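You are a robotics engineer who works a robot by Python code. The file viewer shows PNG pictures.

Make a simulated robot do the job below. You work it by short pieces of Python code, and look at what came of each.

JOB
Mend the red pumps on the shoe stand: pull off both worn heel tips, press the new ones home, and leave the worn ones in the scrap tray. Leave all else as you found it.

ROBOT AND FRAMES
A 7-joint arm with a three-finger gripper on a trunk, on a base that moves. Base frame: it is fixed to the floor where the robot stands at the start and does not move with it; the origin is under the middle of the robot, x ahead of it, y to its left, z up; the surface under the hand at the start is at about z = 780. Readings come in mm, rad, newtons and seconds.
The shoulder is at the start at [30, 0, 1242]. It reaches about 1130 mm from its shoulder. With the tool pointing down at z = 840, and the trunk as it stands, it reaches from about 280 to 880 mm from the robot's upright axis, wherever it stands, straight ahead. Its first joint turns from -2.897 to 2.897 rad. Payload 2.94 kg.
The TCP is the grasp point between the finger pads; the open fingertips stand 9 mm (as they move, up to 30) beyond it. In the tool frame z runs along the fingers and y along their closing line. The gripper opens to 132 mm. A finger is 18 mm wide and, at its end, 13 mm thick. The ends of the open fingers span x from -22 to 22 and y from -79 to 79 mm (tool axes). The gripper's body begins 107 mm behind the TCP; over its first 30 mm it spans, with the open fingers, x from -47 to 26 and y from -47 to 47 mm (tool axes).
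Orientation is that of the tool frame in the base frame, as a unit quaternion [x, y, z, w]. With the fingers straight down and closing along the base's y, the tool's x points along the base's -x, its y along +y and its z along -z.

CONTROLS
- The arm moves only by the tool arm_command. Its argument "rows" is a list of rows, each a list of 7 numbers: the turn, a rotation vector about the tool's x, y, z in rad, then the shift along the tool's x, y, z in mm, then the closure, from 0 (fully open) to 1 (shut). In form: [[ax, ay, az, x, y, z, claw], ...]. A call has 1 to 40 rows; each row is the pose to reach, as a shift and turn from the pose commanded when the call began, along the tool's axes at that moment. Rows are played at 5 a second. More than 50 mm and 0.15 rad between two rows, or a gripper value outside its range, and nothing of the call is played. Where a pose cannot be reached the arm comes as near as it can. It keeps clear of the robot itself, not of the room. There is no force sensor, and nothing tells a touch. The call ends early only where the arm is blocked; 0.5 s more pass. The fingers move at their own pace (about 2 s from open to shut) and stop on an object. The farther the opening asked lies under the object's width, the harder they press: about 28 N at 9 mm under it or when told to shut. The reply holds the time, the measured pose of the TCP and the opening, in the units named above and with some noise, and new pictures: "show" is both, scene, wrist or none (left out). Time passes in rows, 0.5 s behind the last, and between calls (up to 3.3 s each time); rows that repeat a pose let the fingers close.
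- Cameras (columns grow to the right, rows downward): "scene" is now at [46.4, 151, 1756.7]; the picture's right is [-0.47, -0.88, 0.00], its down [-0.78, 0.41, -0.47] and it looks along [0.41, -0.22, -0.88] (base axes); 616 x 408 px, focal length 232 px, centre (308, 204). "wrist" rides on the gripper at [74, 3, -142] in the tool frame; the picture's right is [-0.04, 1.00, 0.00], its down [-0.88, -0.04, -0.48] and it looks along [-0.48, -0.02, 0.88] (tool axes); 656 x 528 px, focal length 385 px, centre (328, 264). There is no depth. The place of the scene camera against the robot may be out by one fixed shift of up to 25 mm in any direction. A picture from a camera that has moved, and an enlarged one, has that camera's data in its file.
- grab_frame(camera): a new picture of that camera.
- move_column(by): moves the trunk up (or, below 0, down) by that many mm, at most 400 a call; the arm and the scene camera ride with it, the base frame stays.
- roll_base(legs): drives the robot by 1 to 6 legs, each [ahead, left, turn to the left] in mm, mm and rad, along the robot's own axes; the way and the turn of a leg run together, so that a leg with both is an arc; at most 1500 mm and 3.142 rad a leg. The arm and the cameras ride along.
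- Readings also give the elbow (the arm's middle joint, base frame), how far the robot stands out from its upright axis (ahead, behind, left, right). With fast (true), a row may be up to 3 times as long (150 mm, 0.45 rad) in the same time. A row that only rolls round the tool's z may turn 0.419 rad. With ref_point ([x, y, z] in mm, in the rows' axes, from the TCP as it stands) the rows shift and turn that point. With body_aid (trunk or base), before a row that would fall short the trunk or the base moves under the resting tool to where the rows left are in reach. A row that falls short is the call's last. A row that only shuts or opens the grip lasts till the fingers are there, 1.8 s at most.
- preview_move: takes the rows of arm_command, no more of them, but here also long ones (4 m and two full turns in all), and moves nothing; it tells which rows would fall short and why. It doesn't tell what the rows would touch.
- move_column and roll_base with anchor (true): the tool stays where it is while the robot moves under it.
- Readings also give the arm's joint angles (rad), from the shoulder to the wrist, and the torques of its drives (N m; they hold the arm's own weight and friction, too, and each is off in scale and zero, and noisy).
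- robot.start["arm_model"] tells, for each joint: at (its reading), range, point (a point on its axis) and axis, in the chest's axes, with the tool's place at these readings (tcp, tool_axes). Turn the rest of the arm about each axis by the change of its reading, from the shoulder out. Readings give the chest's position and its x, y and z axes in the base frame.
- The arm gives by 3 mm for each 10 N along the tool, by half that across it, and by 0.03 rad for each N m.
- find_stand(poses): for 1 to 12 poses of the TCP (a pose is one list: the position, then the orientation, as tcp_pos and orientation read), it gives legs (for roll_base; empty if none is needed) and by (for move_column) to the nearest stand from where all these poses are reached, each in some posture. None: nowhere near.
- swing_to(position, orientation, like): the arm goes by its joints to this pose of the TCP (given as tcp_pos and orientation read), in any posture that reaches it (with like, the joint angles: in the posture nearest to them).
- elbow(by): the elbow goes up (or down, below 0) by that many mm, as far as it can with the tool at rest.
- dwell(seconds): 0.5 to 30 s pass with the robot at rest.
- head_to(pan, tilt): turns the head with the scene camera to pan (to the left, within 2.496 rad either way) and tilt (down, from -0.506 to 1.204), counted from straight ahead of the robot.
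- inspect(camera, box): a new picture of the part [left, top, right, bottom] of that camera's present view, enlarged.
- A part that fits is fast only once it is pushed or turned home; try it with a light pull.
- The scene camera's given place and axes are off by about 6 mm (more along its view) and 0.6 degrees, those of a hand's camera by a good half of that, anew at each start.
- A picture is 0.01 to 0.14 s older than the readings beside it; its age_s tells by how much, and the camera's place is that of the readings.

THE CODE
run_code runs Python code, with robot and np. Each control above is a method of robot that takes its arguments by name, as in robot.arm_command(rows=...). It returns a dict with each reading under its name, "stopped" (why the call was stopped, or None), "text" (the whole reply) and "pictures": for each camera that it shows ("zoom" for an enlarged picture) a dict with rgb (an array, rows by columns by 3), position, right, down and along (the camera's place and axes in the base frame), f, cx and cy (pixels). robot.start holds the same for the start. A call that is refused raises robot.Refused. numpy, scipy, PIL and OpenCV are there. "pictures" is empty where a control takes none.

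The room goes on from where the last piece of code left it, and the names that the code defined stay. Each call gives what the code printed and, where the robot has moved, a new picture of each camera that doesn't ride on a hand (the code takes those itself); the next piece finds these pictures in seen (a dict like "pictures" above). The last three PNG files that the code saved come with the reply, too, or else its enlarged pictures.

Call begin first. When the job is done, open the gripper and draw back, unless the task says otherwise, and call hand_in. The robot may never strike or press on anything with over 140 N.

Request:
begin()

```text
The code runs in /workdir/runs/start0.
time: 0.0
tcp_pos: [456.6, -278.7, 1039.9]
orientation: [0.0, 1.0, 0.0, -0.001]
width: 132.2
joint angles: [0.583, 0.169, 0.538, 1.758, 0.002, 0.675, -0.585]
joint torques: [0.11, -22.6, -21.24, -9.84, 0.07, 0.24, 0.01]
elbow: [210.1, -120.7, 1603.3]
trunk travel left (down, up): [-306.0, 234.0]
robot x, y, heading: [2.2, 0.9, 0.0]
stands out: [523.0, 270.0, 271.0, 368.0]
chest position: [2.5, -1.0, 1241.2]
chest axes: [[1.0, 0.0, -0.0037], [0.0, 1.0, 0.0011], [0.0037, -0.0011, 1.0]]
head pan, tilt: [-0.487, 1.079]
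at 0 s; pictures: scene
```

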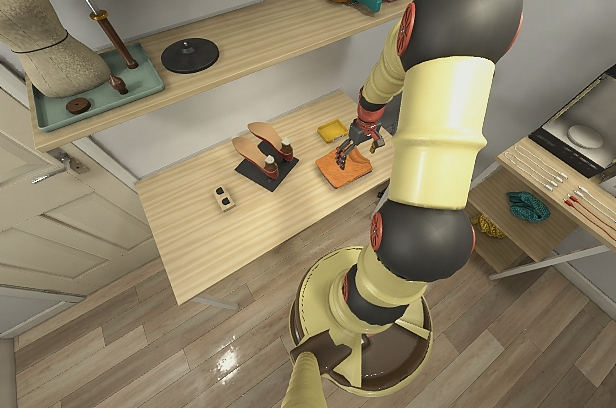

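```python
import json
from PIL import Image
print({k:v for k,v in robot.start.items() if k not in('pictures','text')})
def save(p,name):
    Image.fromarray(np.asarray(p['rgb']).astype(np.uint8)).save(name)
r=robot.inspect(camera='scene',box=[190,100,400,230]); z=r['pictures']['zoom']; save(z,'a.png'); print({k:v for k,v in z.items() if k!='rgb'}, z['rgb'].shape)
r=robot.inspect(camera='scene',box=[220,110,320,200]); save(r['pictures']['zoom'],'b.png')
r=robot.grab_frame(camera='wrist'); w=r['pictures']['wrist']; save(w,'c.png'); print({k:v for k,v in w.items() if k!='rgb'})
```

```text
{'stopped': None, 'time': 0.0, 'tcp_pos': [456.6, -278.7, 1039.9], 'orientation': [0.0, 1.0, 0.0, -0.001], 'width': 132.2, 'joint angles': [0.583, 0.169, 0.538, 1.758, 0.002, 0.675, -0.585], 'joint torques': [0.11, -22.6, -21.24, -9.84, 0.07, 0.24, 0.01], 'elbow': [210.1, -120.7, 1603.3], 'trunk travel left (down, up)': [-306.0, 234.0], 'robot x, y, heading': [2.2, 0.9, 0.0], 'stands out': [523.0, 270.0, 271.0, 368.0], 'chest position': [2.5, -1.0, 1241.2], 'chest axes': [[1.0, 0.0, -0.0037], [0.0, 1.0, 0.0011], [0.0037, -0.0011, 1.0]], 'head pan, tilt': [-0.487, 1.079], 'arm_model': {'at': [0.58346, 0.1686, 0.53721, 1.75772, 0.00192, 0.67579, -0.58503], 'range': [[-2.86234, 2.86234], [-1.46608, 2.05949], [-0.45379, 1.65806], [0.03491, 2.56563], [-2.86234, 2.86234], [-2.00713, 2.00713], [-3.00197, 3.00197]], 'point': [[26.1, 1.2, -176.8], [25.5, 1.4, 1.2], [56.0, -19.0, 221.7], [202.9, -116.2, 365.6], [299.3, -179.7, 289.2], [447.1, -277.0, 71.3], [447.5, -277.1, 1.3]], 'axis': [[0.0037, -0.0011, -1.0], [0.5509, 0.8346, 0.0011], [0.5509, 0.8346, 0.0011], [0.5509, 0.8346, 0.0011], [0.5264, -0.3465, -0.7765], [0.5522, 0.8337, 0.0023], [0.0063, -0.0014, -1.0]], 'slides': [False, False, False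, False, False, False, False], 'tcp': [448.8, -277.4, -196.7], 'tool_axes': [[-1.0, 0.0, -0.0063], [0.0, 1.0, -0.0014], [0.0063, -0.0014, -1.0]]}}
{'position': array([  46.4,  151. , 1756.7]), 'right': array([-4.676e-01, -8.839e-01,  7.000e-04]), 'down': array([-0.7809,  0.4127, -0.4688]), 'along': array([ 0.4141, -0.2198, -0.8833]), 'f': 682.0, 'cx': 346.1, 'cy': 318.4, 'age_s': 0.034} (408, 616, 3)
{'position': array([ 381.4, -275.2, 1180.8]), 'right': array([4.390e-02, 9.991e-01, 6.000e-04]), 'down': array([ 0.8799, -0.039 ,  0.4736]), 'along': array([ 0.4731, -0.0203, -0.8807]), 'f': 385.4, 'cx': 328.0, 'cy': 264.0, 'age_s': 0.025}
at 0 s; pictures: a.png, b.png, c.png
```

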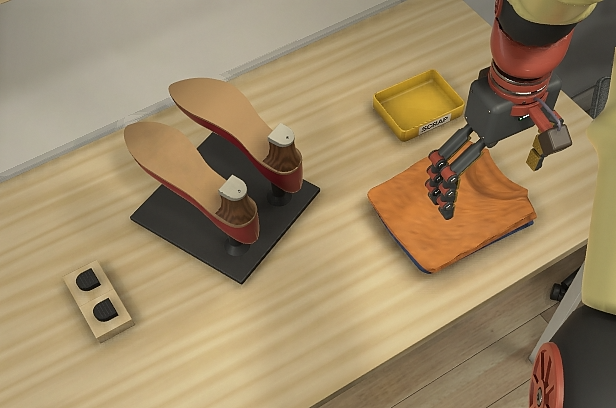

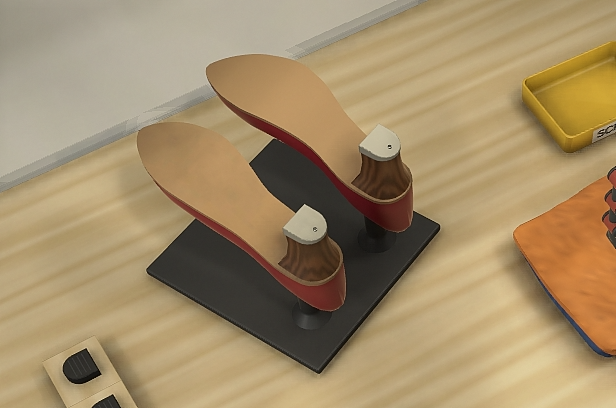

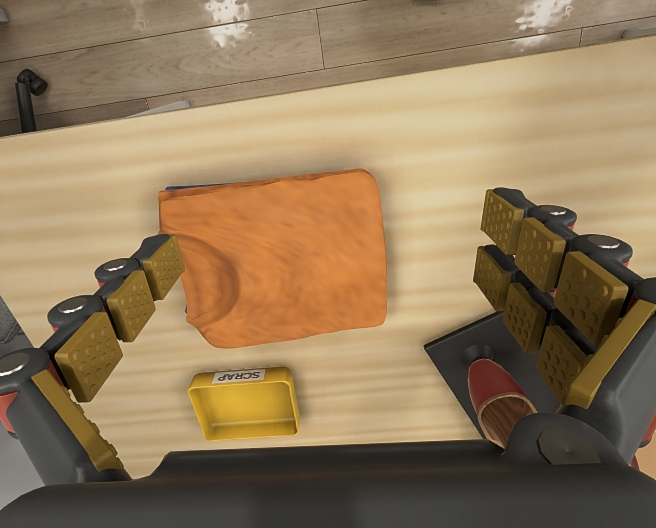

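```python
from scipy.spatial.transform import Rotation as R
def ray(p,u,v):
    d=np.array(p['along'])+np.array(p['right'])*(u-p['cx'])/p['f']+np.array(p['down'])*(v-p['cy'])/p['f']
    return np.array(p['position'],float),d/np.linalg.norm(d)
def onz(p,u,v,z):
    o,d=ray(p,u,v); return o+d*(z-o[2])/d[2]
def proj(p,X):
    d=np.array(X,float)-np.array(p['position']); a=d@np.array(p['along'])
    return np.array([p['cx']+p['f']*(d@np.array(p['right']))/a,p['cy']+p['f']*(d@np.array(p['down']))/a])
def tri(obs):
    A=np.zeros((3,3));b=np.zeros(3)
    for p,u,v in obs:
        o,d=ray(p,u,v);M=np.eye(3)-np.outer(d,d);A+=M;b+=M@o
    X=np.linalg.solve(A,b)
    return X,[np.round(proj(p,X)-[u,v],1) for p,u,v in obs]
np.set_printoptions(suppress=True,precision=2)
z0=z; w0=w
for n,(u,v,h) in dict(blockA=(88,280,800),blockB=(105,310,800),tipL=(234,187,920),tipR=(282,135,920),tray=(418,102,790),st1=(131,217,790),st2=(242,284,790),st3=(320,188,790)).items():
    print(n,onz(z0,u,v,h))
print(tri([(z0,320,188),(w0,424,346)]))
r=robot.inspect(camera='scene',box=[200,175,250,220]); save(r['pictures']['zoom'],'a.png')
r=robot.inspect(camera='scene',box=[252,130,308,185]); save(r['pictures']['zoom'],'b.png')
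r=robot.inspect(camera='scene',box=[0,0,420,200]); save(r['pictures']['zoom'],'c.png')
```

```text
blockA [755.17 253.09 800.  ]
blockB [688.39 246.47 800.  ]
tipL [723.08 -11.5  920.  ]
tipR [ 784.49 -122.68  920.  ]
tray [ 852.67 -433.3   790.  ]
st1 [851.39 148.17 790.  ]
st2 [636.55  32.15 790.  ]
st3 [ 754.42 -171.62  790.  ]
(array([ 734.56, -165.36,  792.68]), [array([1.9, 8.2]), array([-0.9, 11.3])])
at 0 s; pictures: a.png, b.png, c.png
```

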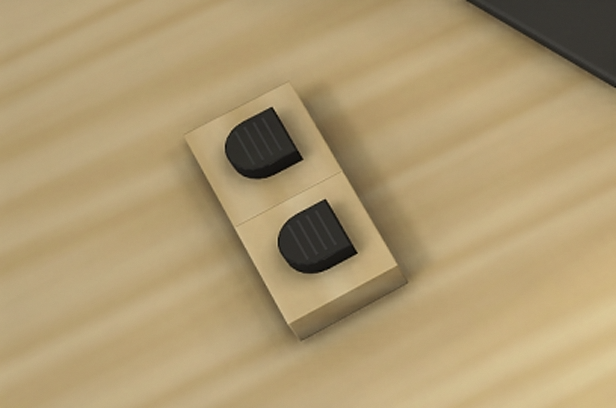

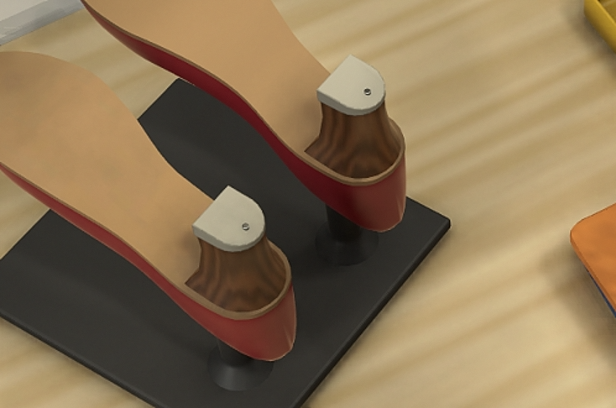

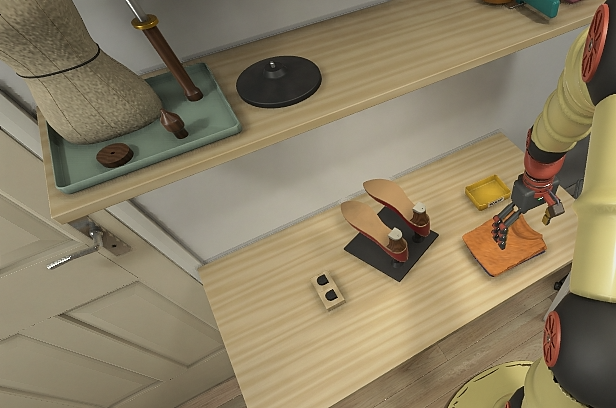

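```python
s0=robot.start['pictures']['scene']
A=onz(s0,137,181,780);B=onz(s0,340,90,780);print(A,B,onz(s0,179,304,780),onz(s0,390,180,780))
for h in (1200,1300,1350,1400,1450):
    print(h,'front',onz(s0,37,148,h),onz(s0,400,14,h),'back',onz(s0,137,36,h),onz(s0,255,2,h))
r=robot.move_column(by=100); print(r['text'])
r=robot.grab_frame(camera='scene'); s1=r['pictures']['scene']; save(s1,'a.png')
```

```text
[1020.56  605.23  780.  ] [1141.64 -661.96  780.  ] [350.28 554.28 780.  ] [ 432.31 -520.85  780.  ]
1200 front [ 874.53  664.29 1200.  ] [1012.13 -858.82 1200.  ] back [1396.89  285.9  1200.  ] [1448.39 -289.62 1200.  ]
1300 front [ 725.78  572.09 1300.  ] [ 838.65 -677.42 1300.  ] back [1154.3   261.67 1300.  ] [1196.55 -210.47 1300.  ]
1350 front [ 651.4   525.99 1350.  ] [ 751.92 -586.73 1350.  ] back [1033.01  249.55 1350.  ] [1070.63 -170.89 1350.  ]
1400 front [ 577.02  479.88 1400.  ] [ 665.18 -496.03 1400.  ] back [ 911.71  237.44 1400.  ] [ 944.71 -131.32 1400.  ]
1450 front [ 502.64  433.78 1450.  ] [ 578.44 -405.33 1450.  ] back [ 790.42  225.32 1450.  ] [ 818.79  -91.75 1450.  ]
time: 1.8
tcp_pos: [456.7, -279.5, 1139.8]
orientation: [0.0, 1.0, 0.0, -0.001]
width: 132.2
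joint angles: [0.585, 0.168, 0.529, 1.763, 0.002, 0.681, -0.586]
joint torques: [-0.07, -23.03, -21.55, -8.81, 0.05, 0.32, 0.12]
elbow: [207.9, -118.6, 1706.1]
trunk travel left (down, up): [-406.0, 134.0]
robot x, y, heading: [2.2, 0.9, 0.0]
stands out: [523.0, 270.0, 270.0, 368.0]
chest position: [5.3, -2.7, 1340.4]
chest axes: [[1.0, 0.0, -0.0038], [0.0, 1.0, 0.0013], [0.0038, -0.0013, 1.0]]
head pan, tilt: [-0.487, 1.079]
at 2 s; pictures: scene, a.png
```

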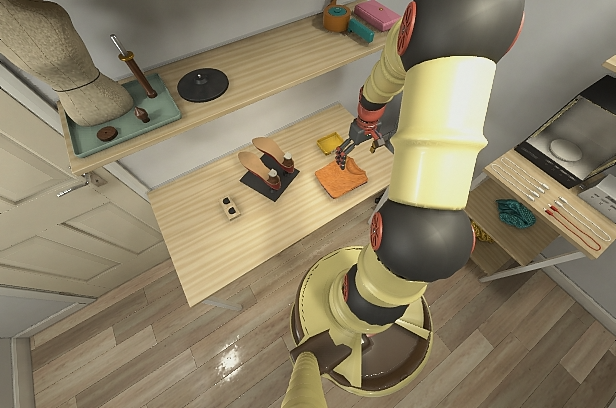

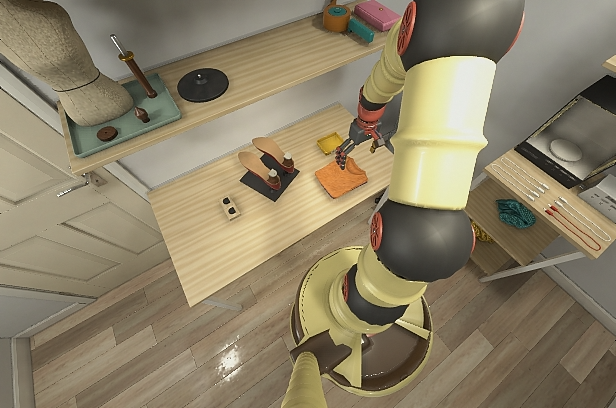

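```python
print(s1['position'])
print(tri([(s0,36,148),(s1,72,172)]))
print(tri([(s0,185,44),(s1,198,74)]))
print(tri([(s0,78,104),(s1,107,132)]))
print(tri([(s0,179,304),(s1,190,306)]))
def crop(p,box,s,name):
    im=Image.fromarray(np.asarray(p['rgb']).astype(np.uint8)).crop(box); im=im.resize((im.width*s,im.height*s),Image.BICUBIC); im.save(name)
crop(s0,(20,90,140,170),6,'a.png');crop(s1,(50,110,170,190),6,'b.png')
```

```text
[  47.1  150.6 1854.3]
(array([ 693.23,  553.31, 1322.65]), [array([ 0., -0.]), array([0., 0.])])
(array([ 921.35,  124.45, 1347.23]), [array([0.1, 0. ]), array([-0.,  0.])])
(array([ 775.51,  437.4 , 1346.49]), [array([ 0.2, -0.1]), array([-0.1,  0.1])])
(array([359.78, 566.44, 750.15]), [array([ 0. , -0.1]), array([-0.,  0.])])
at 2 s; pictures: a.png, b.png
```

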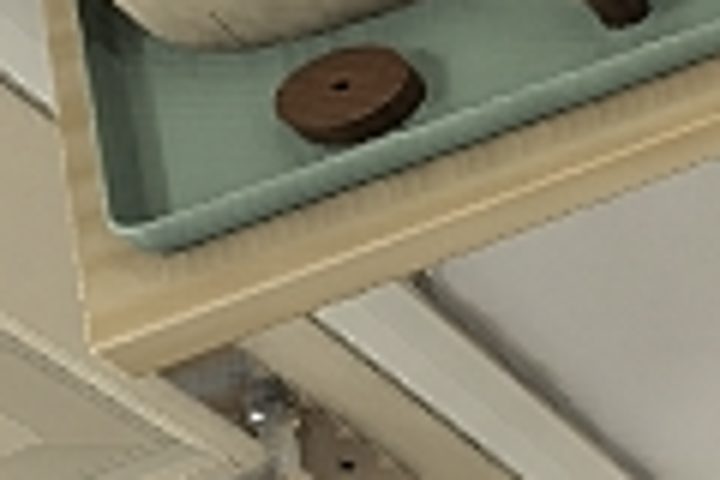

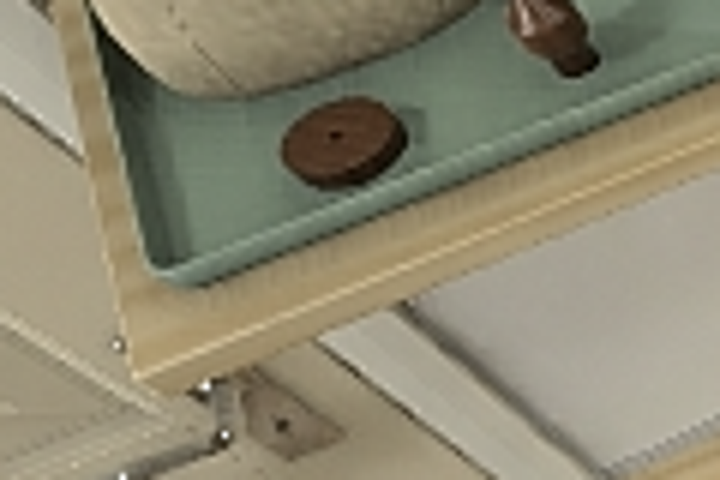

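```python
S={}
def upd(r):
    S['r']=r; S['p']=np.array(r['tcp_pos'],float); S['R']=R.from_quat(r['orientation']); return r
def brief(r):
    Rm=R.from_quat(r['orientation']).as_matrix()
    print('t',r['time'],'tcp',r['tcp_pos'],'z-axis',np.round(Rm[:,2],3).tolist(),'yaw',round(np.degrees(np.arctan2(-Rm[1,0],-Rm[0,0])),1),'w',r['width'],'stopped',r['stopped'])
    print('   q',r['joint angles'],'tau',r['joint torques'],'elbow',r['elbow'])
def ori(yaw,tilt=0,roll=0):
    # yaw deg; tilt>0: fingers lean forward (away from camera side), wrist goes back
    return R.from_euler('z',yaw,degrees=True)*R.from_euler('y',-tilt,degrees=True)*R.from_euler('x',roll,degrees=True)*R.from_quat([0,1,0,0])
CL={'c':0.0}
def mkrows(p0,R0,p1,R1,claw,mm=30,rad=0.1):
    d=R0.inv().apply(np.array(p1,float)-p0); rv=(R0.inv()*R1).as_rotvec()
    n=int(max(1,np.ceil(np.linalg.norm(d)/mm),np.ceil(np.linalg.norm(rv)/rad)))
    return [[*(rv*k/n).tolist(),*(d*k/n).tolist(),float(claw)] for k in range(1,n+1)]
def sync():
    S['cp']=S['p'].copy(); S['cR']=S['R']
def go(p,Rm=None,claw=None,mm=30,rad=0.1,hold=0,show=None,quiet=False):
    if Rm is None: Rm=S['cR']
    if claw is not None: CL['c']=claw
    rows=mkrows(S['cp'],S['cR'],p,Rm,CL['c'],mm,rad); rows+= [rows[-1]]*hold
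    assert len(rows)<=40,len(rows)
    kw={'show':show} if show else {}
    r=upd(robot.arm_command(rows=rows,**kw))
    S['cp']=np.array(p,float); S['cR']=Rm
    if r['stopped'] or 'short' in r['text']: print('!!',r['text']); 
    if r['stopped']: sync()
    if not quiet: brief(r)
    return r
def wpic(name=None):
    p=robot.grab_frame(camera='wrist')['pictures']['wrist']
    if name: save(p,name)
    return p
def zoom(cam,box,name=None):
    p=robot.inspect(camera=cam,box=[int(round(b)) for b in box])['pictures']['zoom']
    if name: save(p,name)
    return p
upd(r if 'tcp_pos' in r else robot.dwell(seconds=0.5)); sync()
go([520,-200,1100],ori(10))
r=upd(robot.move_column(by=-250,anchor=True)); brief(r); print(r['text']); sync()
go([590,-110,1040],ori(28))
w1=wpic('a.png')
```

```text
t 4.4 tcp [519.7, -201.9, 1102.9] z-axis [-0.0, 0.004, -1.0] yaw 9.6 w 132.2 stopped None
   q [0.393, 0.253, 0.55, 1.703, 0.009, 0.632, -0.569] tau [0.12, -24.37, -21.1, -9.45, 0.11, 0.15, 0.0] elbow [257.8, -96.6, 1680.1]
t 9.5 tcp [520.6, -199.7, 1103.2] z-axis [-0.0, 0.004, -1.0] yaw 9.6 w 132.2 stopped None
   q [0.391, 0.014, 0.403, 1.581, 0.005, 1.14, -0.564] tau [0.18, -20.24, -20.98, -12.36, 0.13, 0.13, 0.06] elbow [154.0, -52.5, 1507.0]
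time: 9.5
tcp_pos: [520.6, -199.7, 1103.2]
orientation: [-0.084, 0.996, 0.002, 0.0]
width: 132.2
joint angles: [0.391, 0.014, 0.403, 1.581, 0.005, 1.14, -0.564]
joint torques: [0.18, -20.24, -20.98, -12.36, 0.13, 0.13, 0.06]
elbow: [154.0, -52.5, 1507.0]
trunk travel left (down, up): [-156.0, 384.0]
robot x, y, heading: [2.2, 0.9, 0.0]
stands out: [578.0, 270.0, 272.0, 288.0]
chest position: [4.6, 0.2, 1094.5]
chest axes: [[1.0, 0.0, -0.0036], [0.0, 1.0, 0.0003], [0.0036, -0.0003, 1.0]]
head pan, tilt: [-0.487, 1.079]
t 11.7 tcp [587.9, -110.2, 1039.8] z-axis [-0.003, -0.003, -1.0] yaw 28.4 w 132.2 stopped None
   q [0.195, 0.133, 0.443, 1.525, -0.003, 1.037, -0.688] tau [0.27, -23.7, -22.28, -12.23, 0.09, 0.29, 0.0] elbow [214.1, -35.7, 1482.7]
at 12 s; pictures: scene, a.png
```

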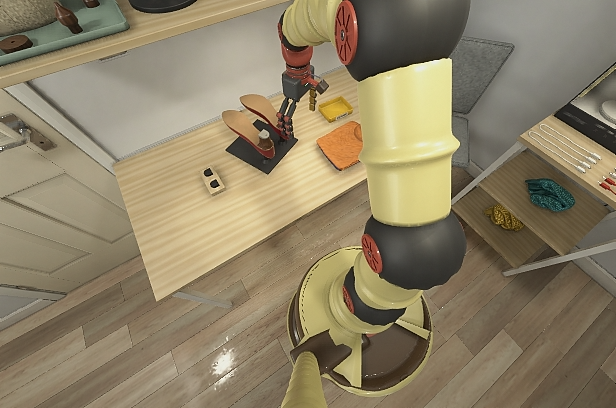

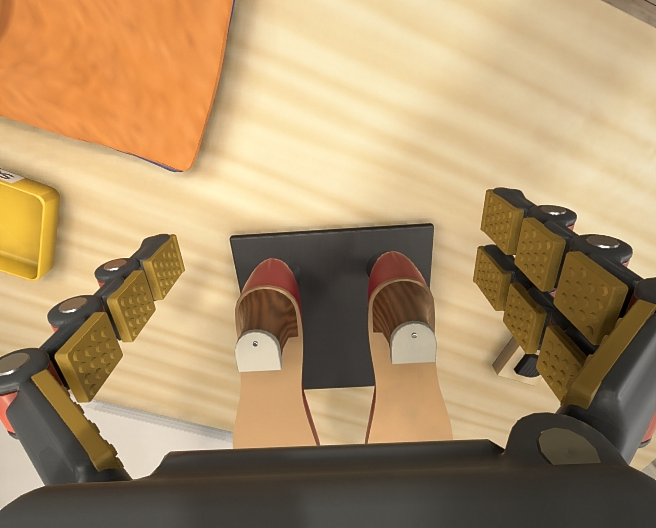

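```python
z1R=zoom('wrist',[205,300,315,390],'a.png'); z1L=zoom('wrist',[360,295,470,385],'b.png')
print({k:v for k,v in z1R.items() if k!='rgb'},z1R['rgb'].shape)
print(tri([(z0,287,137),(w1,255,343)]));print(tri([(z0,239,190),(w1,414,335)]))
r=upd(robot.head_to(pan=-0.25,tilt=0.7))
```

```text
{'position': array([ 520.9, -141.2, 1179.9]), 'right': array([-0.43,  0.9 , -0.  ]), 'down': array([0.79, 0.38, 0.47]), 'along': array([ 0.43,  0.2 , -0.88]), 'f': 2261.1, 'cx': 726.9, 'cy': -211.2, 'age_s': 0.048} (528, 656, 3)
(array([ 718.72, -109.69,  967.83]), [array([3.3, 7.8]), array([-6.1, 16.6])])
(array([661.8 ,  -7.56, 966.95]), [array([4.7, 7. ]), array([-2.2, 16.7])])
at 13 s; pictures: scene, a.png, b.png
```

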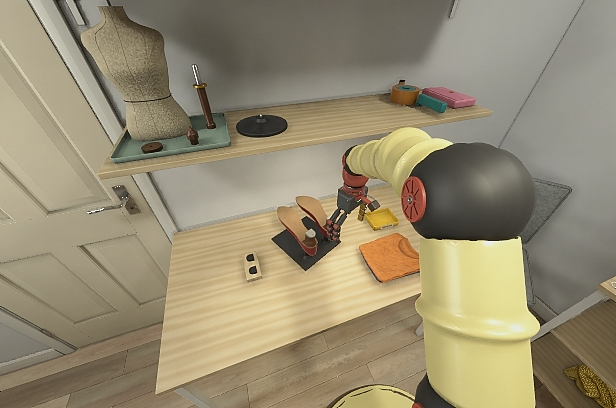

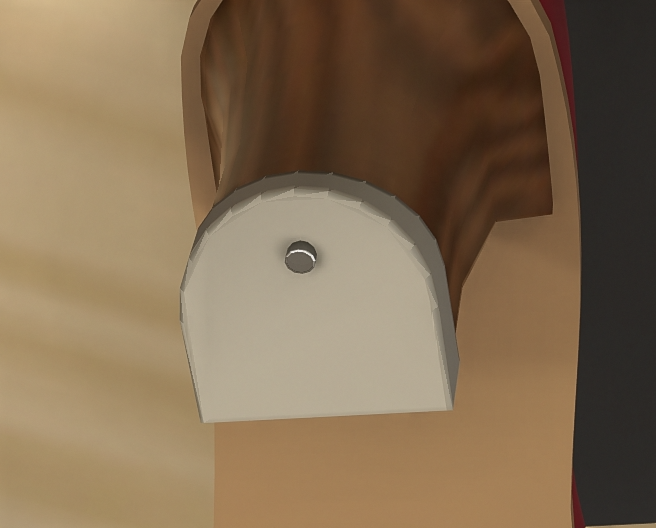

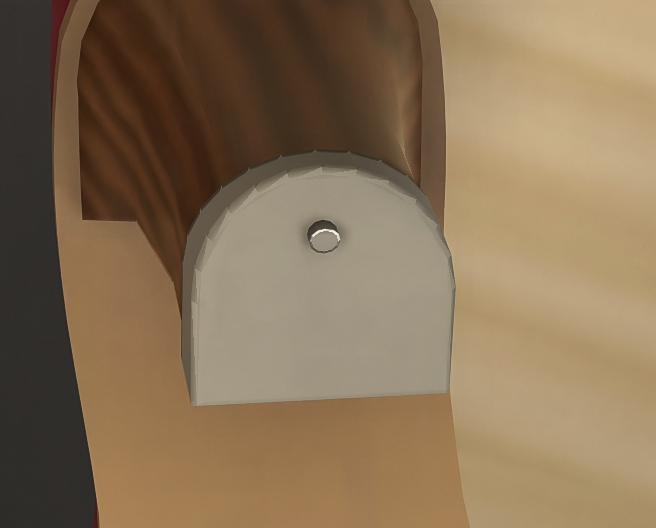

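```python
V={}
V[1]=dict(full=w1,R=z1R,L=z1L,p=S['p'].copy(),Rm=S['R'])
def zoom_at(X,full,half=55,name=None):
    u,v=proj(full,X); hh=half*528/656
    u=np.clip(u,half,656-half); v=np.clip(v,hh,528-hh)
    return zoom('wrist',[u-half,v-hh,u+half,v+hh],name)
XR=np.array([725,-110,960.]);XL=np.array([668,-5,960.])
go([615,-30,1025],ori(0),hold=2)
w2=wpic('a.png'); V[2]=dict(full=w2,R=zoom_at(XR,w2,name='b.png'),L=zoom_at(XL,w2,name='c.png'),p=S['p'].copy(),Rm=S['R'])
```

```text
t 14.6 tcp [612.4, -28.5, 1023.4] z-axis [0.006, -0.006, -1.0] yaw 0.3 w 132.2 stopped None
   q [0.049, 0.173, 0.447, 1.496, -0.003, 1.016, -0.054] tau [0.55, -24.07, -22.9, -12.3, 0.21, 0.12, 0.08] elbow [232.6, -9.6, 1475.5]
at 15 s; pictures: scene, a.png, b.png, c.png
```

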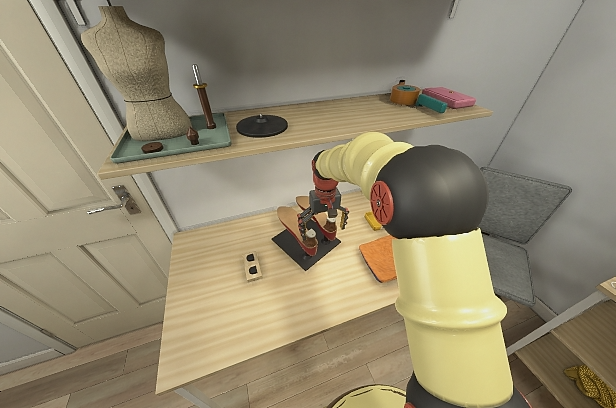

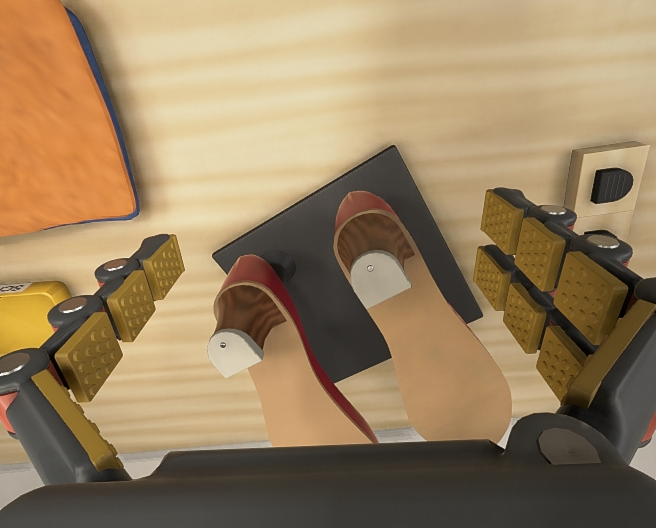

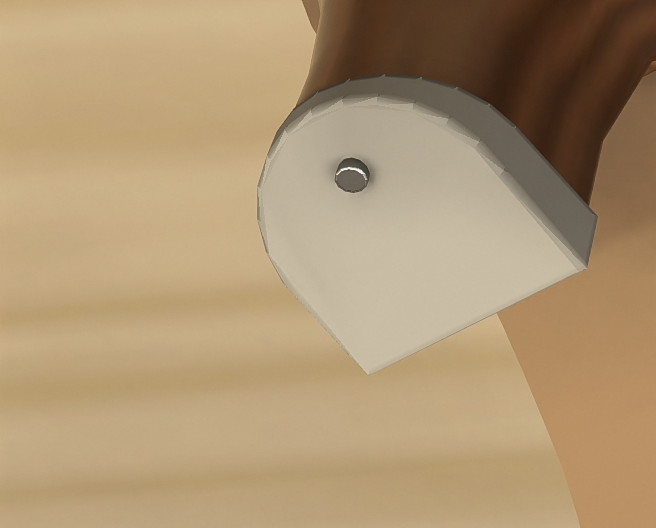

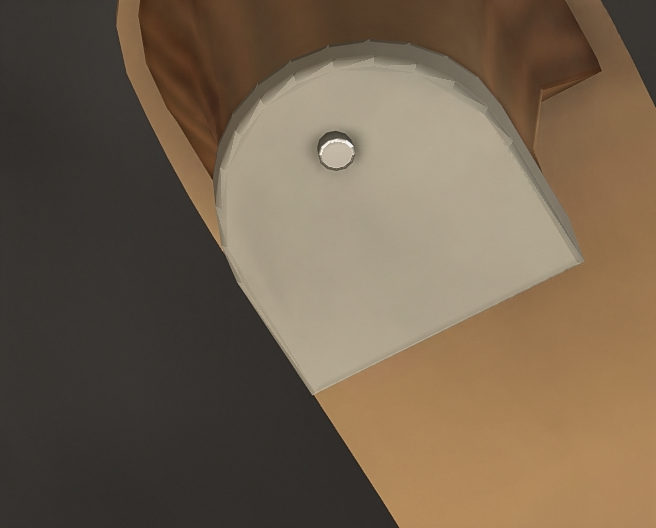

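```python
F={}  # feature -> list of (view, key,u,v)
def add(view,key,**kw):
    for n,uv in kw.items(): F.setdefault(key+n,[]).append((view,key,*uv))
add(1,'R',n=(301,262),a=(203,422),b=(452,410)); add(1,'L',n=(324.5,241),a=(193,405),b=(449,392))
add(2,'R',n=(352,181),a=(368,374),b=(587,267)); add(2,'L',n=(337,155),a=(314,395),b=(582,262))
for k,o in F.items(): print(k,*tri([(V[v][key],u,vv) for v,key,u,vv in o]))
go([640,-150,1020],ori(65),hold=2)
w3=wpic('a.png'); V[3]=dict(full=w3,R=zoom_at(XR,w3,name='b.png'),L=zoom_at(XL,w3,name='c.png'),p=S['p'].copy(),Rm=S['R'])
```

```text
Rn [ 718.46 -107.99  951.75] [array([-2. ,  4.8]), array([ 0.4, -5.4])]
Ra [ 747.99 -110.41  953.82] [array([-1.6,  4.2]), array([ 0.4, -4.6])]
Rb [732.02 -81.06 953.06] [array([-1.2,  3.4]), array([ 0.2, -3.7])]
Ln [659.27  -3.5  950.85] [array([-1.6,  3.6]), array([ 0. , -4.3])]
La [689.22  -5.77 952.81] [array([-1.6,  4.3]), array([-0.1, -5.1])]
Lb [672.34  23.28 953.  ] [array([-1.5,  3.9]), array([-0.1, -4.8])]
t 17.5 tcp [640.3, -149.5, 1019.1] z-axis [0.001, -0.002, -1.0] yaw 65.6 w 132.2 stopped None
   q [0.244, 0.288, 0.414, 1.375, 0.0, 1.059, -1.389] tau [-0.47, -27.98, -23.6, -12.2, -0.05, 0.2, 0.06] elbow [263.3, -54.7, 1455.2]
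at 17 s; pictures: scene, a.png, b.png, c.png
```

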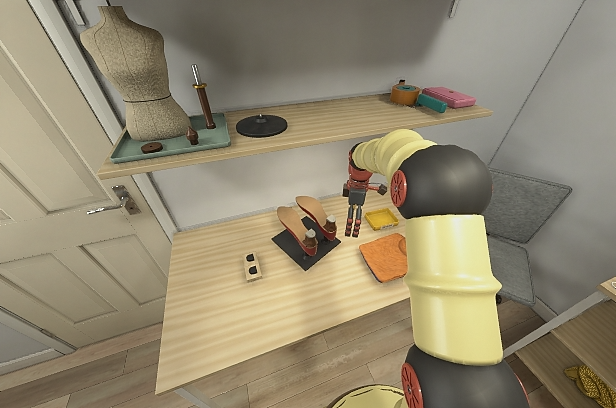

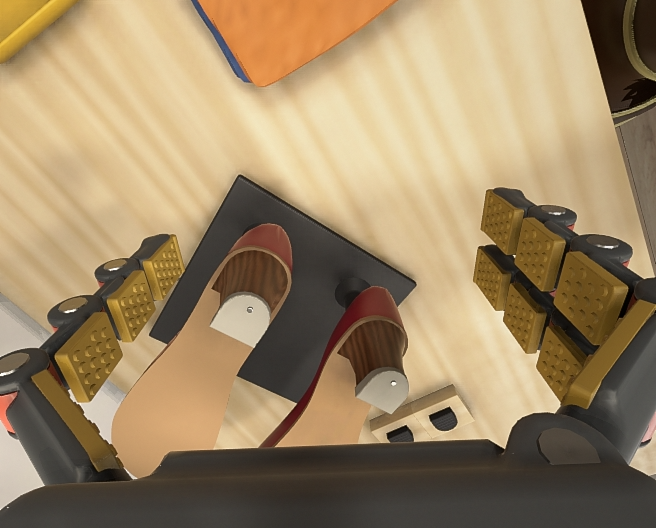

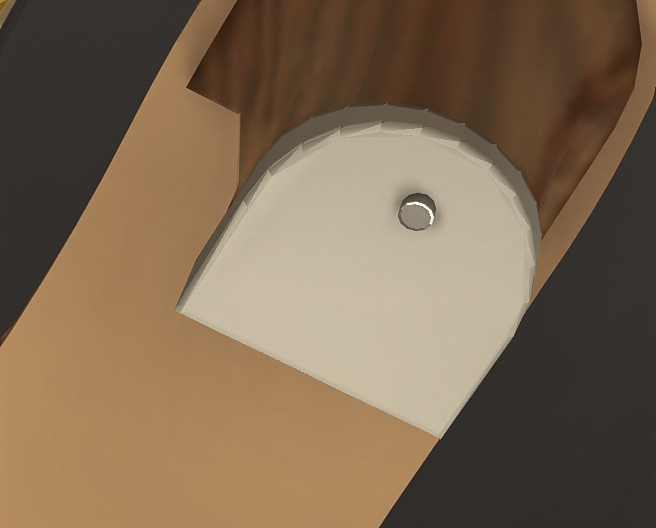

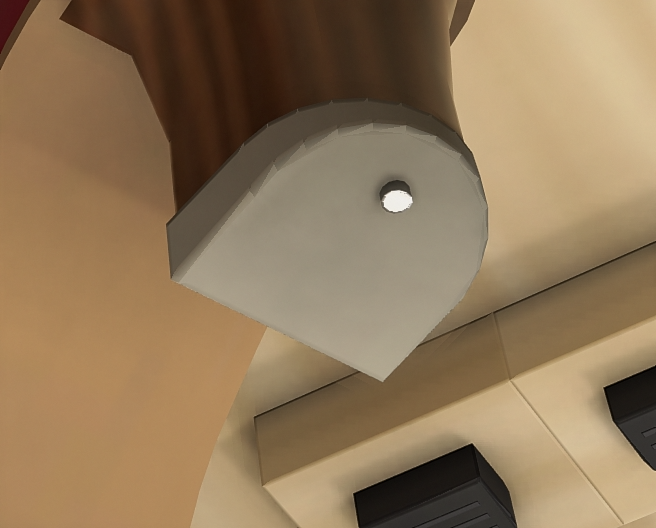

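```python
add(3,'R',n=(416,217),a=(177,311),b=(440,438)); add(3,'L',n=(397,201),a=(173,279),b=(384,381))
go([600,-40,1025],ori(10),quiet=True)
go([615,50,1020],ori(-45),hold=2)
w4=wpic('a.png'); V[4]=dict(full=w4,R=zoom_at([728,-102,953],w4,name='b.png'),L=zoom_at([668,2,953],w4,name='c.png'),p=S['p'].copy(),Rm=S['R'])
for i in range(4):
    r=robot.grab_frame(camera='wrist'); p=r['pictures']['wrist']; print(r.get('tcp_pos'),r.get('orientation'),p['position'].tolist(),p['along'].tolist())
for i in range(4):
    r=robot.dwell(seconds=0.5); print(r.get('tcp_pos'),r.get('orientation'),r['joint angles'],r['joint torques'],r['chest position'],r['robot x, y, heading'])
```

```text
t 23.1 tcp [610.2, 48.1, 1019.2] z-axis [0.003, -0.01, -1.0] yaw -44.6 w 132.2 stopped None
   q [-0.086, 0.176, 0.452, 1.496, -0.009, 1.012, 0.869] tau [0.14, -25.36, -22.98, -11.84, 0.2, 0.01, -0.06] elbow [235.2, 18.6, 1469.6]
None None [561.5, 103.3, 1161.0] [0.3256, -0.3561, -0.876]
None None [561.5, 103.3, 1161.0] [0.3256, -0.3561, -0.876]
None None [561.5, 103.3, 1161.0] [0.3256, -0.3561, -0.876]
None None [561.5, 103.3, 1161.0] [0.3256, -0.3561, -0.876]
[610.3, 48.2, 1019.1] [0.379, 0.925, -0.004, 0.002] [-0.086, 0.178, 0.452, 1.496, -0.009, 1.012, 0.869] [0.7, -24.84, -23.43, -11.99, 0.04, 0.04, 0.05] [5.3, 1.3, 1095.3] [2.2, 0.9, 0.0]
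[610.3, 48.2, 1019.1] [0.379, 0.925, -0.004, 0.001] [-0.086, 0.178, 0.452, 1.496, -0.009, 1.012, 0.869] [0.38, -25.03, -23.29, -12.18, 0.09, 0.13, 0.01] [5.3, 1.3, 1095.3] [2.2, 0.9, 0.0]
[610.3, 48.2, 1019.1] [0.379, 0.925, -0.005, 0.001] [-0.086, 0.178, 0.452, 1.496, -0.009, 1.012, 0.869] [0.0, -24.94, -22.88, -11.88, 0.12, 0.04, -0.04] [5.3, 1.3, 1095.3] [2.2, 0.9, 0.0]
[610.3, 48.2, 1019.1] [0.379, 0.925, -0.004, 0.001] [-0.086, 0.178, 0.452, 1.496, -0.009, 1.012, 0.869] [-0.05, -25.1, -22.96, -12.02, 0.06, 0.12, 0.0] [5.3, 1.3, 1095.3] [2.2, 0.9, 0.0]
at 25 s; pictures: scene, a.png, b.png, c.png
```

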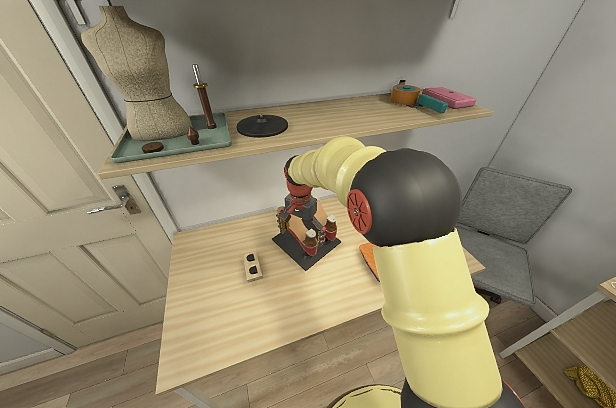

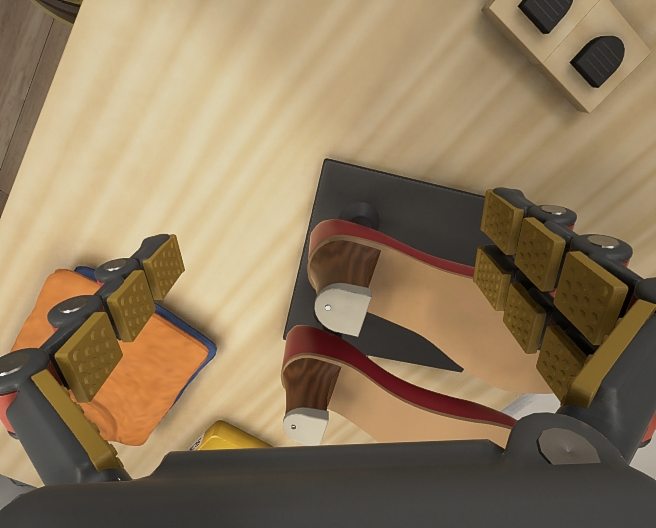

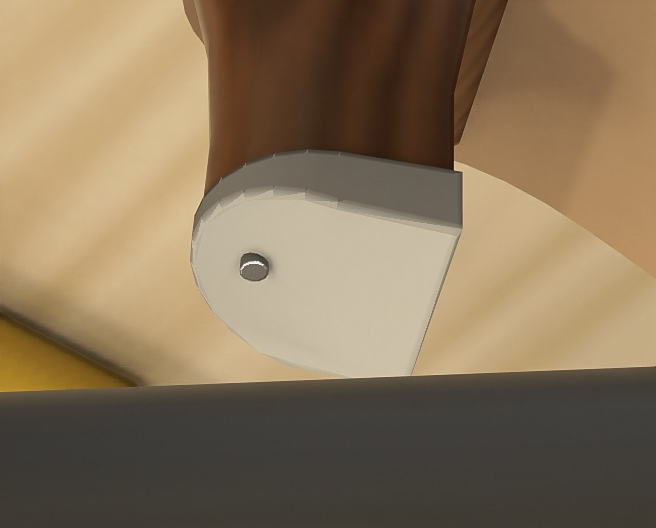

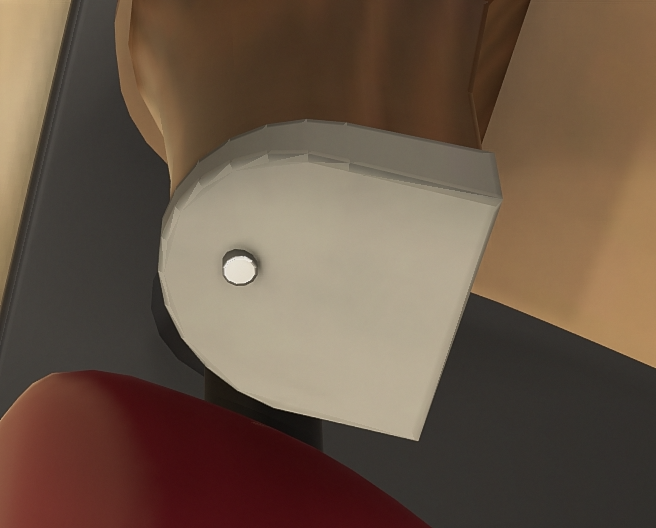

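```python
add(4,'R',n=(253.5,271),b=(461,233),bb=(462,173)); add(4,'L',n=(239.5,270),a=(419,440),b=(501,202),bb=(495,154))
add(2,'R',bb=(597,215)); add(3,'L',ab=(167,225)); add(1,'R',bb=(459,362)); add(1,'L',ab=(181,353))
from scipy.optimize import least_squares
CAL=np.zeros(6)
def corr(p,c=None):
    c=CAL if c is None else c
    M=np.array([p['right'],p['down'],p['along']],float).T
    U,_,Vt=np.linalg.svd(M); M=U@Vt
    M2=M@R.from_rotvec(c[3:6]).as_matrix()
    q=dict(p); q['position']=np.array(p['position'])+M@c[:3]; q['right'],q['down'],q['along']=M2.T
    return q
def BA(F,sig=0.25):
    keys=[k for k in F if len(F[k])>=2]
    X0=np.array([tri([(V[v][key],u,vv) for v,key,u,vv in F[k]])[0] for k in keys])
    vs=sorted({o[0] for k in keys for o in F[k]})
    def res(x):
        c=x[:6]; Xs=x[6:6+3*len(keys)].reshape(-1,3); D=x[6+3*len(keys):].reshape(-1,6); out=[]
        for k,X in zip(keys,Xs):
            for v,key,u,vv in F[k]:
                p=corr(V[v][key],c+D[vs.index(v)]); out+=list((proj(p,X)-[u,vv])/1.5)
        return np.r_[out,c[:3]/3,c[3:]/0.005,(D[:,:3]/sig).ravel(),(D[:,3:]/0.0007).ravel()]
    s=least_squares(res,np.r_[np.zeros(6),X0.ravel(),np.zeros(6*len(vs))],x_scale='jac')
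    cov=np.linalg.inv(s.jac.T@s.jac); sd=np.sqrt(np.diag(cov))
    print('cal',s.x[:3],s.x[3:6]*1000,'sd',sd[:3],sd[3:6]*1000,'cost',s.cost,len(s.fun)-len(s.x))
    print(s.x[6+3*len(keys):].reshape(-1,6)*[1,1,1,1e3,1e3,1e3])
    P=dict(zip(keys,s.x[6:6+3*len(keys)].reshape(-1,3)))
    for i,k in enumerate(keys): print(k,P[k],sd[6+3*i:9+3*i])
    return s.x[:6],P
CAL,P=BA(F)
for k in 'RL':
    d=P[k+'b']-P[k+'a']; print(k,np.linalg.norm(d),np.degrees(np.arctan2(d[1],d[0]))-90)
```

```text
cal [-1.97  2.61  1.08] [-0.88 -0.97 -0.51] sd [1.   1.98 2.71] [1.98 3.29 4.14] cost 21.310847152772823 32
[[ 0.23  0.61 -0.08 -1.48  0.55 -0.11]
 [-0.22  0.16 -0.13 -0.47 -0.5   0.1 ]
 [ 0.06 -0.43  0.06  1.03  0.18 -0.09]
 [-0.09 -0.32  0.17  0.9  -0.26  0.09]]
Rn [ 717.52 -108.69  958.03] [0.4 0.6 3.5]
Ra [ 746.31 -111.04  960.24] [0.55 0.64 3.5 ]
Rb [730.53 -82.46 959.75] [0.39 0.46 3.49]
Ln [659.75  -6.74 956.97] [0.46 0.5  3.47]
La [689.07  -8.9  958.9 ] [0.34 0.45 3.47]
Lb [672.67  19.51 958.94] [0.45 0.62 3.47]
Rbb [730.76 -82.53 950.37] [0.45 0.47 3.54]
Lab [688.97  -9.19 949.85] [0.47 0.64 3.55]
R 32.64371178508092 28.901931209964815
L 32.79969085471414 29.989407232712168
at 25 s; pictures: none, as the robot has not moved
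```

```python
sync()
go([560,-60,1040],ori(0,10),quiet=True)
go([585,-80,1000],ori(10,38),hold=2)
w5=wpic('a.png'); V[5]=dict(full=w5,R=zoom_at([728,-102,955],w5,name='b.png'),L=zoom_at([668,2,955],w5,name='c.png'),p=S['p'].copy(),Rm=S['R'])
```

```text
t 29.2 tcp [586.2, -78.2, 998.6] z-axis [0.608, 0.107, -0.787] yaw 9.6 w 132.2 stopped None
   q [0.271, -0.394, 0.998, 1.717, 0.948, 0.337, -1.274] tau [-0.14, -15.06, -22.68, -11.75, 0.54, -0.24, 0.04] elbow [102.5, -19.6, 1465.8]
at 29 s; pictures: scene, a.png, b.png, c.png
```

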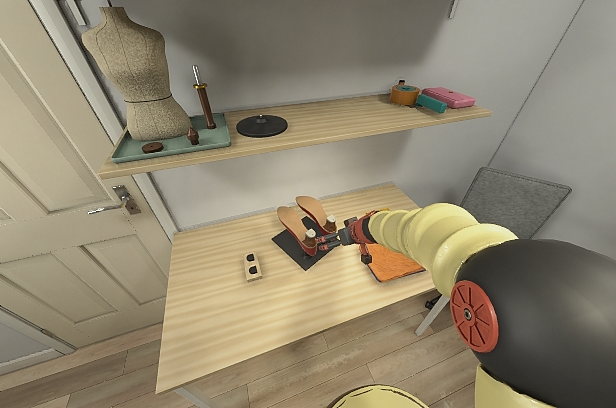

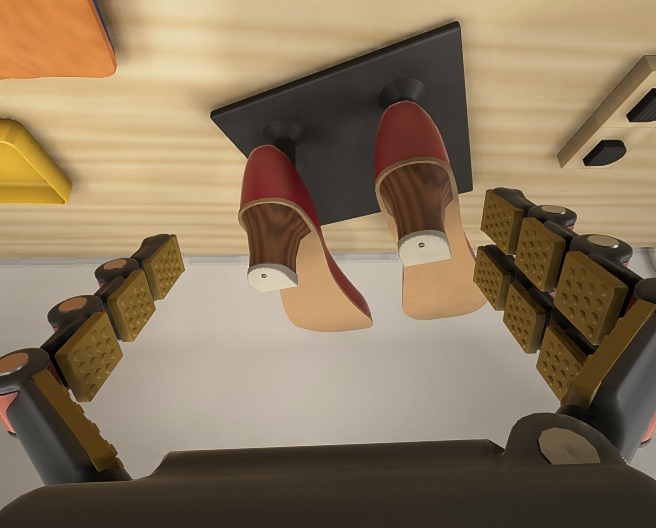

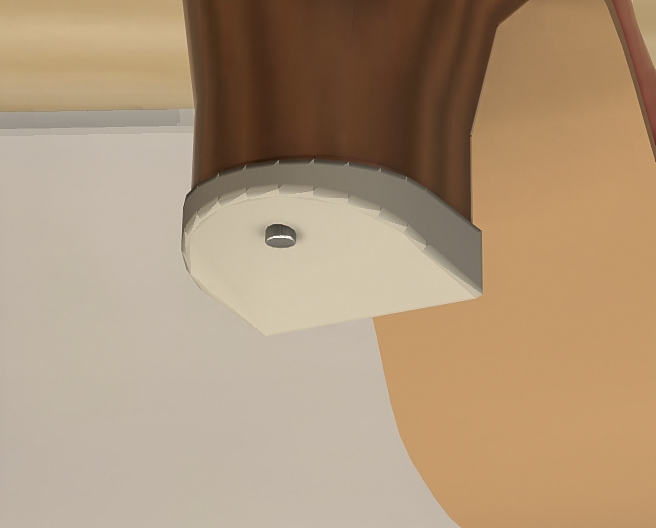

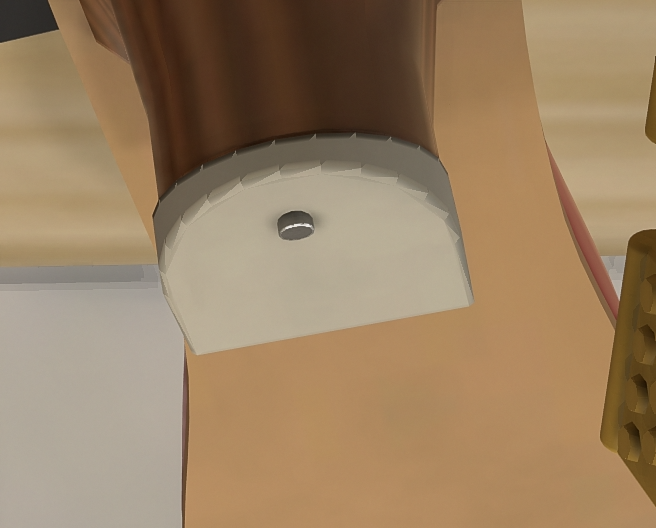

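```python
add(5,'R',n=(280.5,241),a=(265,335),b=(482,294),bb=(481,231)); add(5,'L',n=(297,232),a=(194,355),b=(473,304))
CAL,P=BA(F)
sync()
go([540,-80,1200],ori(0,55),hold=1)
sh1=wpic('a.png')
go([540,-80,1290],ori(0,55),hold=1)
sh2=wpic('b.png')
```

```text
cal [-2.31  2.15 -3.21] [-0.23  2.2   3.75] sd [0.8  0.77 1.25] [1.9  2.51 2.98] cost 30.08659060990076 46
[[ 0.06  0.58 -0.2  -1.51  0.13 -0.09]
 [-0.28  0.39 -0.15 -0.94 -0.65  0.18]
 [ 0.08 -0.43  0.01  0.9   0.25  0.03]
 [-0.25 -0.35  0.24  1.18 -0.62  0.28]
 [ 0.37 -0.17  0.08  0.37  0.95 -0.33]]
Rn [ 717.5  -109.53  958.43] [0.36 0.46 0.88]
Ra [ 746.56 -112.    960.77] [0.48 0.46 0.9 ]
Rb [730.73 -82.98 960.3 ] [0.37 0.36 0.88]
Ln [659.17  -6.   957.89] [0.35 0.43 0.9 ]
La [688.84  -8.34 959.93] [0.29 0.4  0.9 ]
Lb [672.34  20.5  959.98] [0.34 0.5  0.93]
Rbb [730.9  -83.   950.92] [0.41 0.38 0.92]
Lab [688.74  -8.62 950.66] [0.44 0.61 1.11]
t 31.3 tcp [539.8, -81.1, 1202.4] z-axis [0.819, 0.007, -0.573] yaw 0.1 w 132.2 stopped None
   q [0.284, -0.702, 0.747, 1.95, 0.873, 0.316, -1.014] tau [0.84, -7.04, -18.04, -14.48, 0.68, -0.7, 0.05] elbow [-58.1, 24.2, 1490.1]
t 32.5 tcp [541.6, -82.5, 1291.0] z-axis [0.819, 0.005, -0.573] yaw 0.2 w 132.2 stopped None
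   q [0.284, -0.599, 0.494, 1.925, 0.581, 0.449, -0.702] tau [-0.35, -7.42, -16.63, -15.14, 0.77, -1.38, 0.16] elbow [-74.9, 29.7, 1508.4]
at 33 s; pictures: scene, a.png, b.png
```

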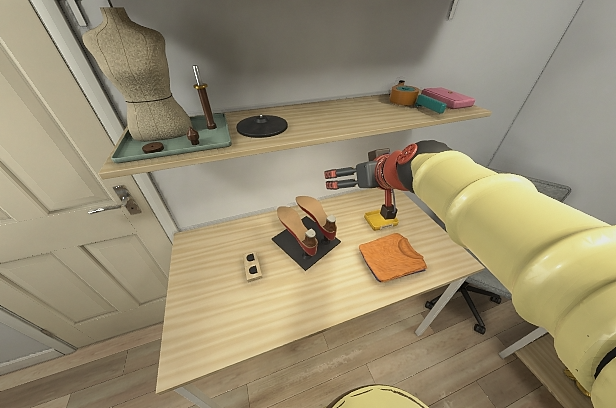

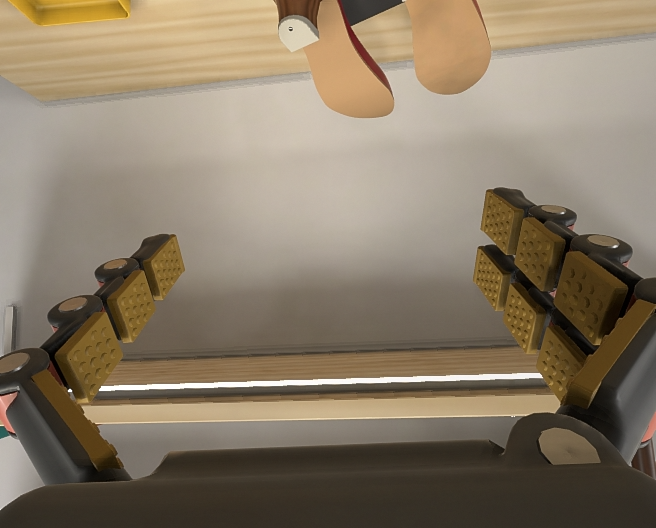

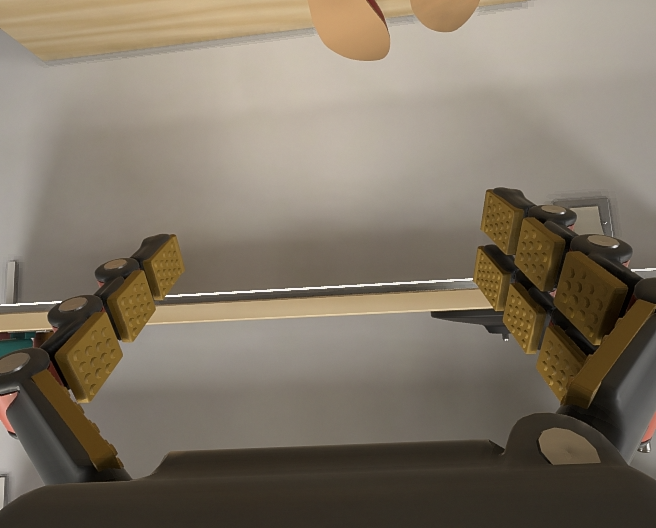

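```python
a,b=corr(sh1),corr(sh2)
for n,(v1,v2) in dict(lowfront=(398,296),upfront=(419,315),strip=(384.5,290)).items():
    print(n,tri([(a,328,v1),(b,328,v2)]))
crop(sh1,(268,340,388,436),6,'a.png');crop(sh2,(268,250,388,346),6,'b.png')
r=robot.inspect(camera='scene',box=[310,120,480,240]); save(r['pictures']['zoom'],'c.png')
print(b['position'],proj(b,[750,-80,1310]))
```

```text
lowfront (array([ 725.17,  -88.99, 1301.82]), [array([2.9, 0. ]), array([-2.9,  0. ])])
upfront (array([ 722.28,  -89.66, 1318.64]), [array([3., 0.]), array([-2.9,  0. ])])
strip (array([ 750.49,  -89.17, 1295.19]), [array([2.7, 0. ]), array([-2.7,  0. ])])
[ 379.02  -80.65 1313.92] [335.55 305.02]
at 33 s; pictures: a.png, b.png, c.png
```

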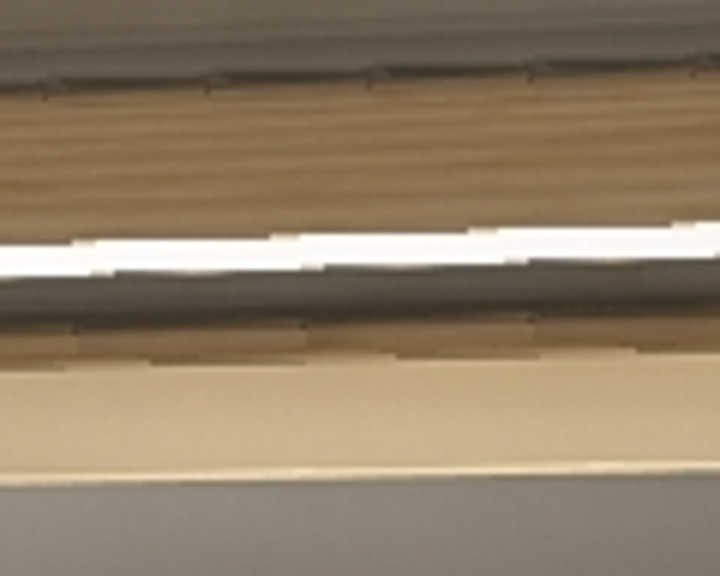

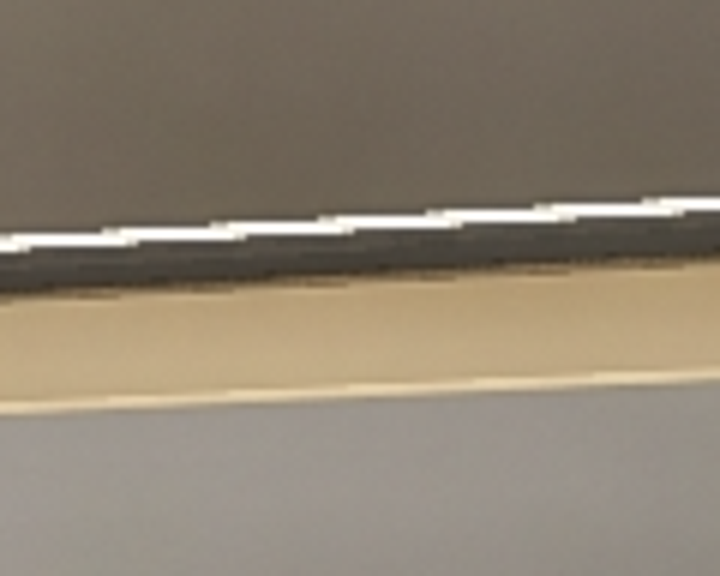

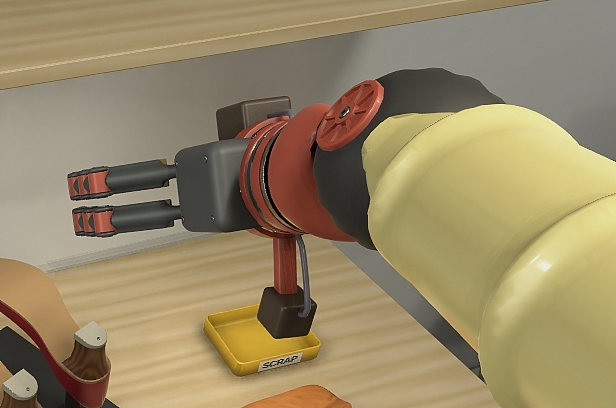

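```python
sync()
go([500,-80,1200],ori(0,45),quiet=True)
for c in (0.5,0.75):
    r=go(S['cp'],claw=c,hold=6); 
    p=wpic('a.png' if c==0.5 else 'b.png'); V['f%.2f'%c]=dict(full=p,p=S['p'].copy(),Rm=S['R'],w=r['width'])
r=robot.inspect(camera='scene',box=[310,160,430,240]); save(r['pictures']['zoom'],'c.png')
```

```text
t 36.3 tcp [498.7, -80.4, 1200.2] z-axis [0.704, 0.003, -0.71] yaw -0.3 w 65.5 stopped None
   q [0.284, -0.613, 0.515, 2.049, 0.459, 0.473, -0.616] tau [0.24, -6.09, -17.05, -14.68, 0.59, -1.21, 0.11] elbow [-73.7, 29.7, 1506.3]
t 38.7 tcp [498.8, -80.2, 1199.8] z-axis [0.705, 0.003, -0.709] yaw -0.3 w 32.9 stopped None
   q [0.283, -0.613, 0.513, 2.049, 0.456, 0.471, -0.613] tau [0.52, -6.19, -17.16, -14.7, 0.57, -1.22, 0.03] elbow [-73.7, 29.7, 1506.3]
at 39 s; pictures: scene, a.png, b.png, c.png
```

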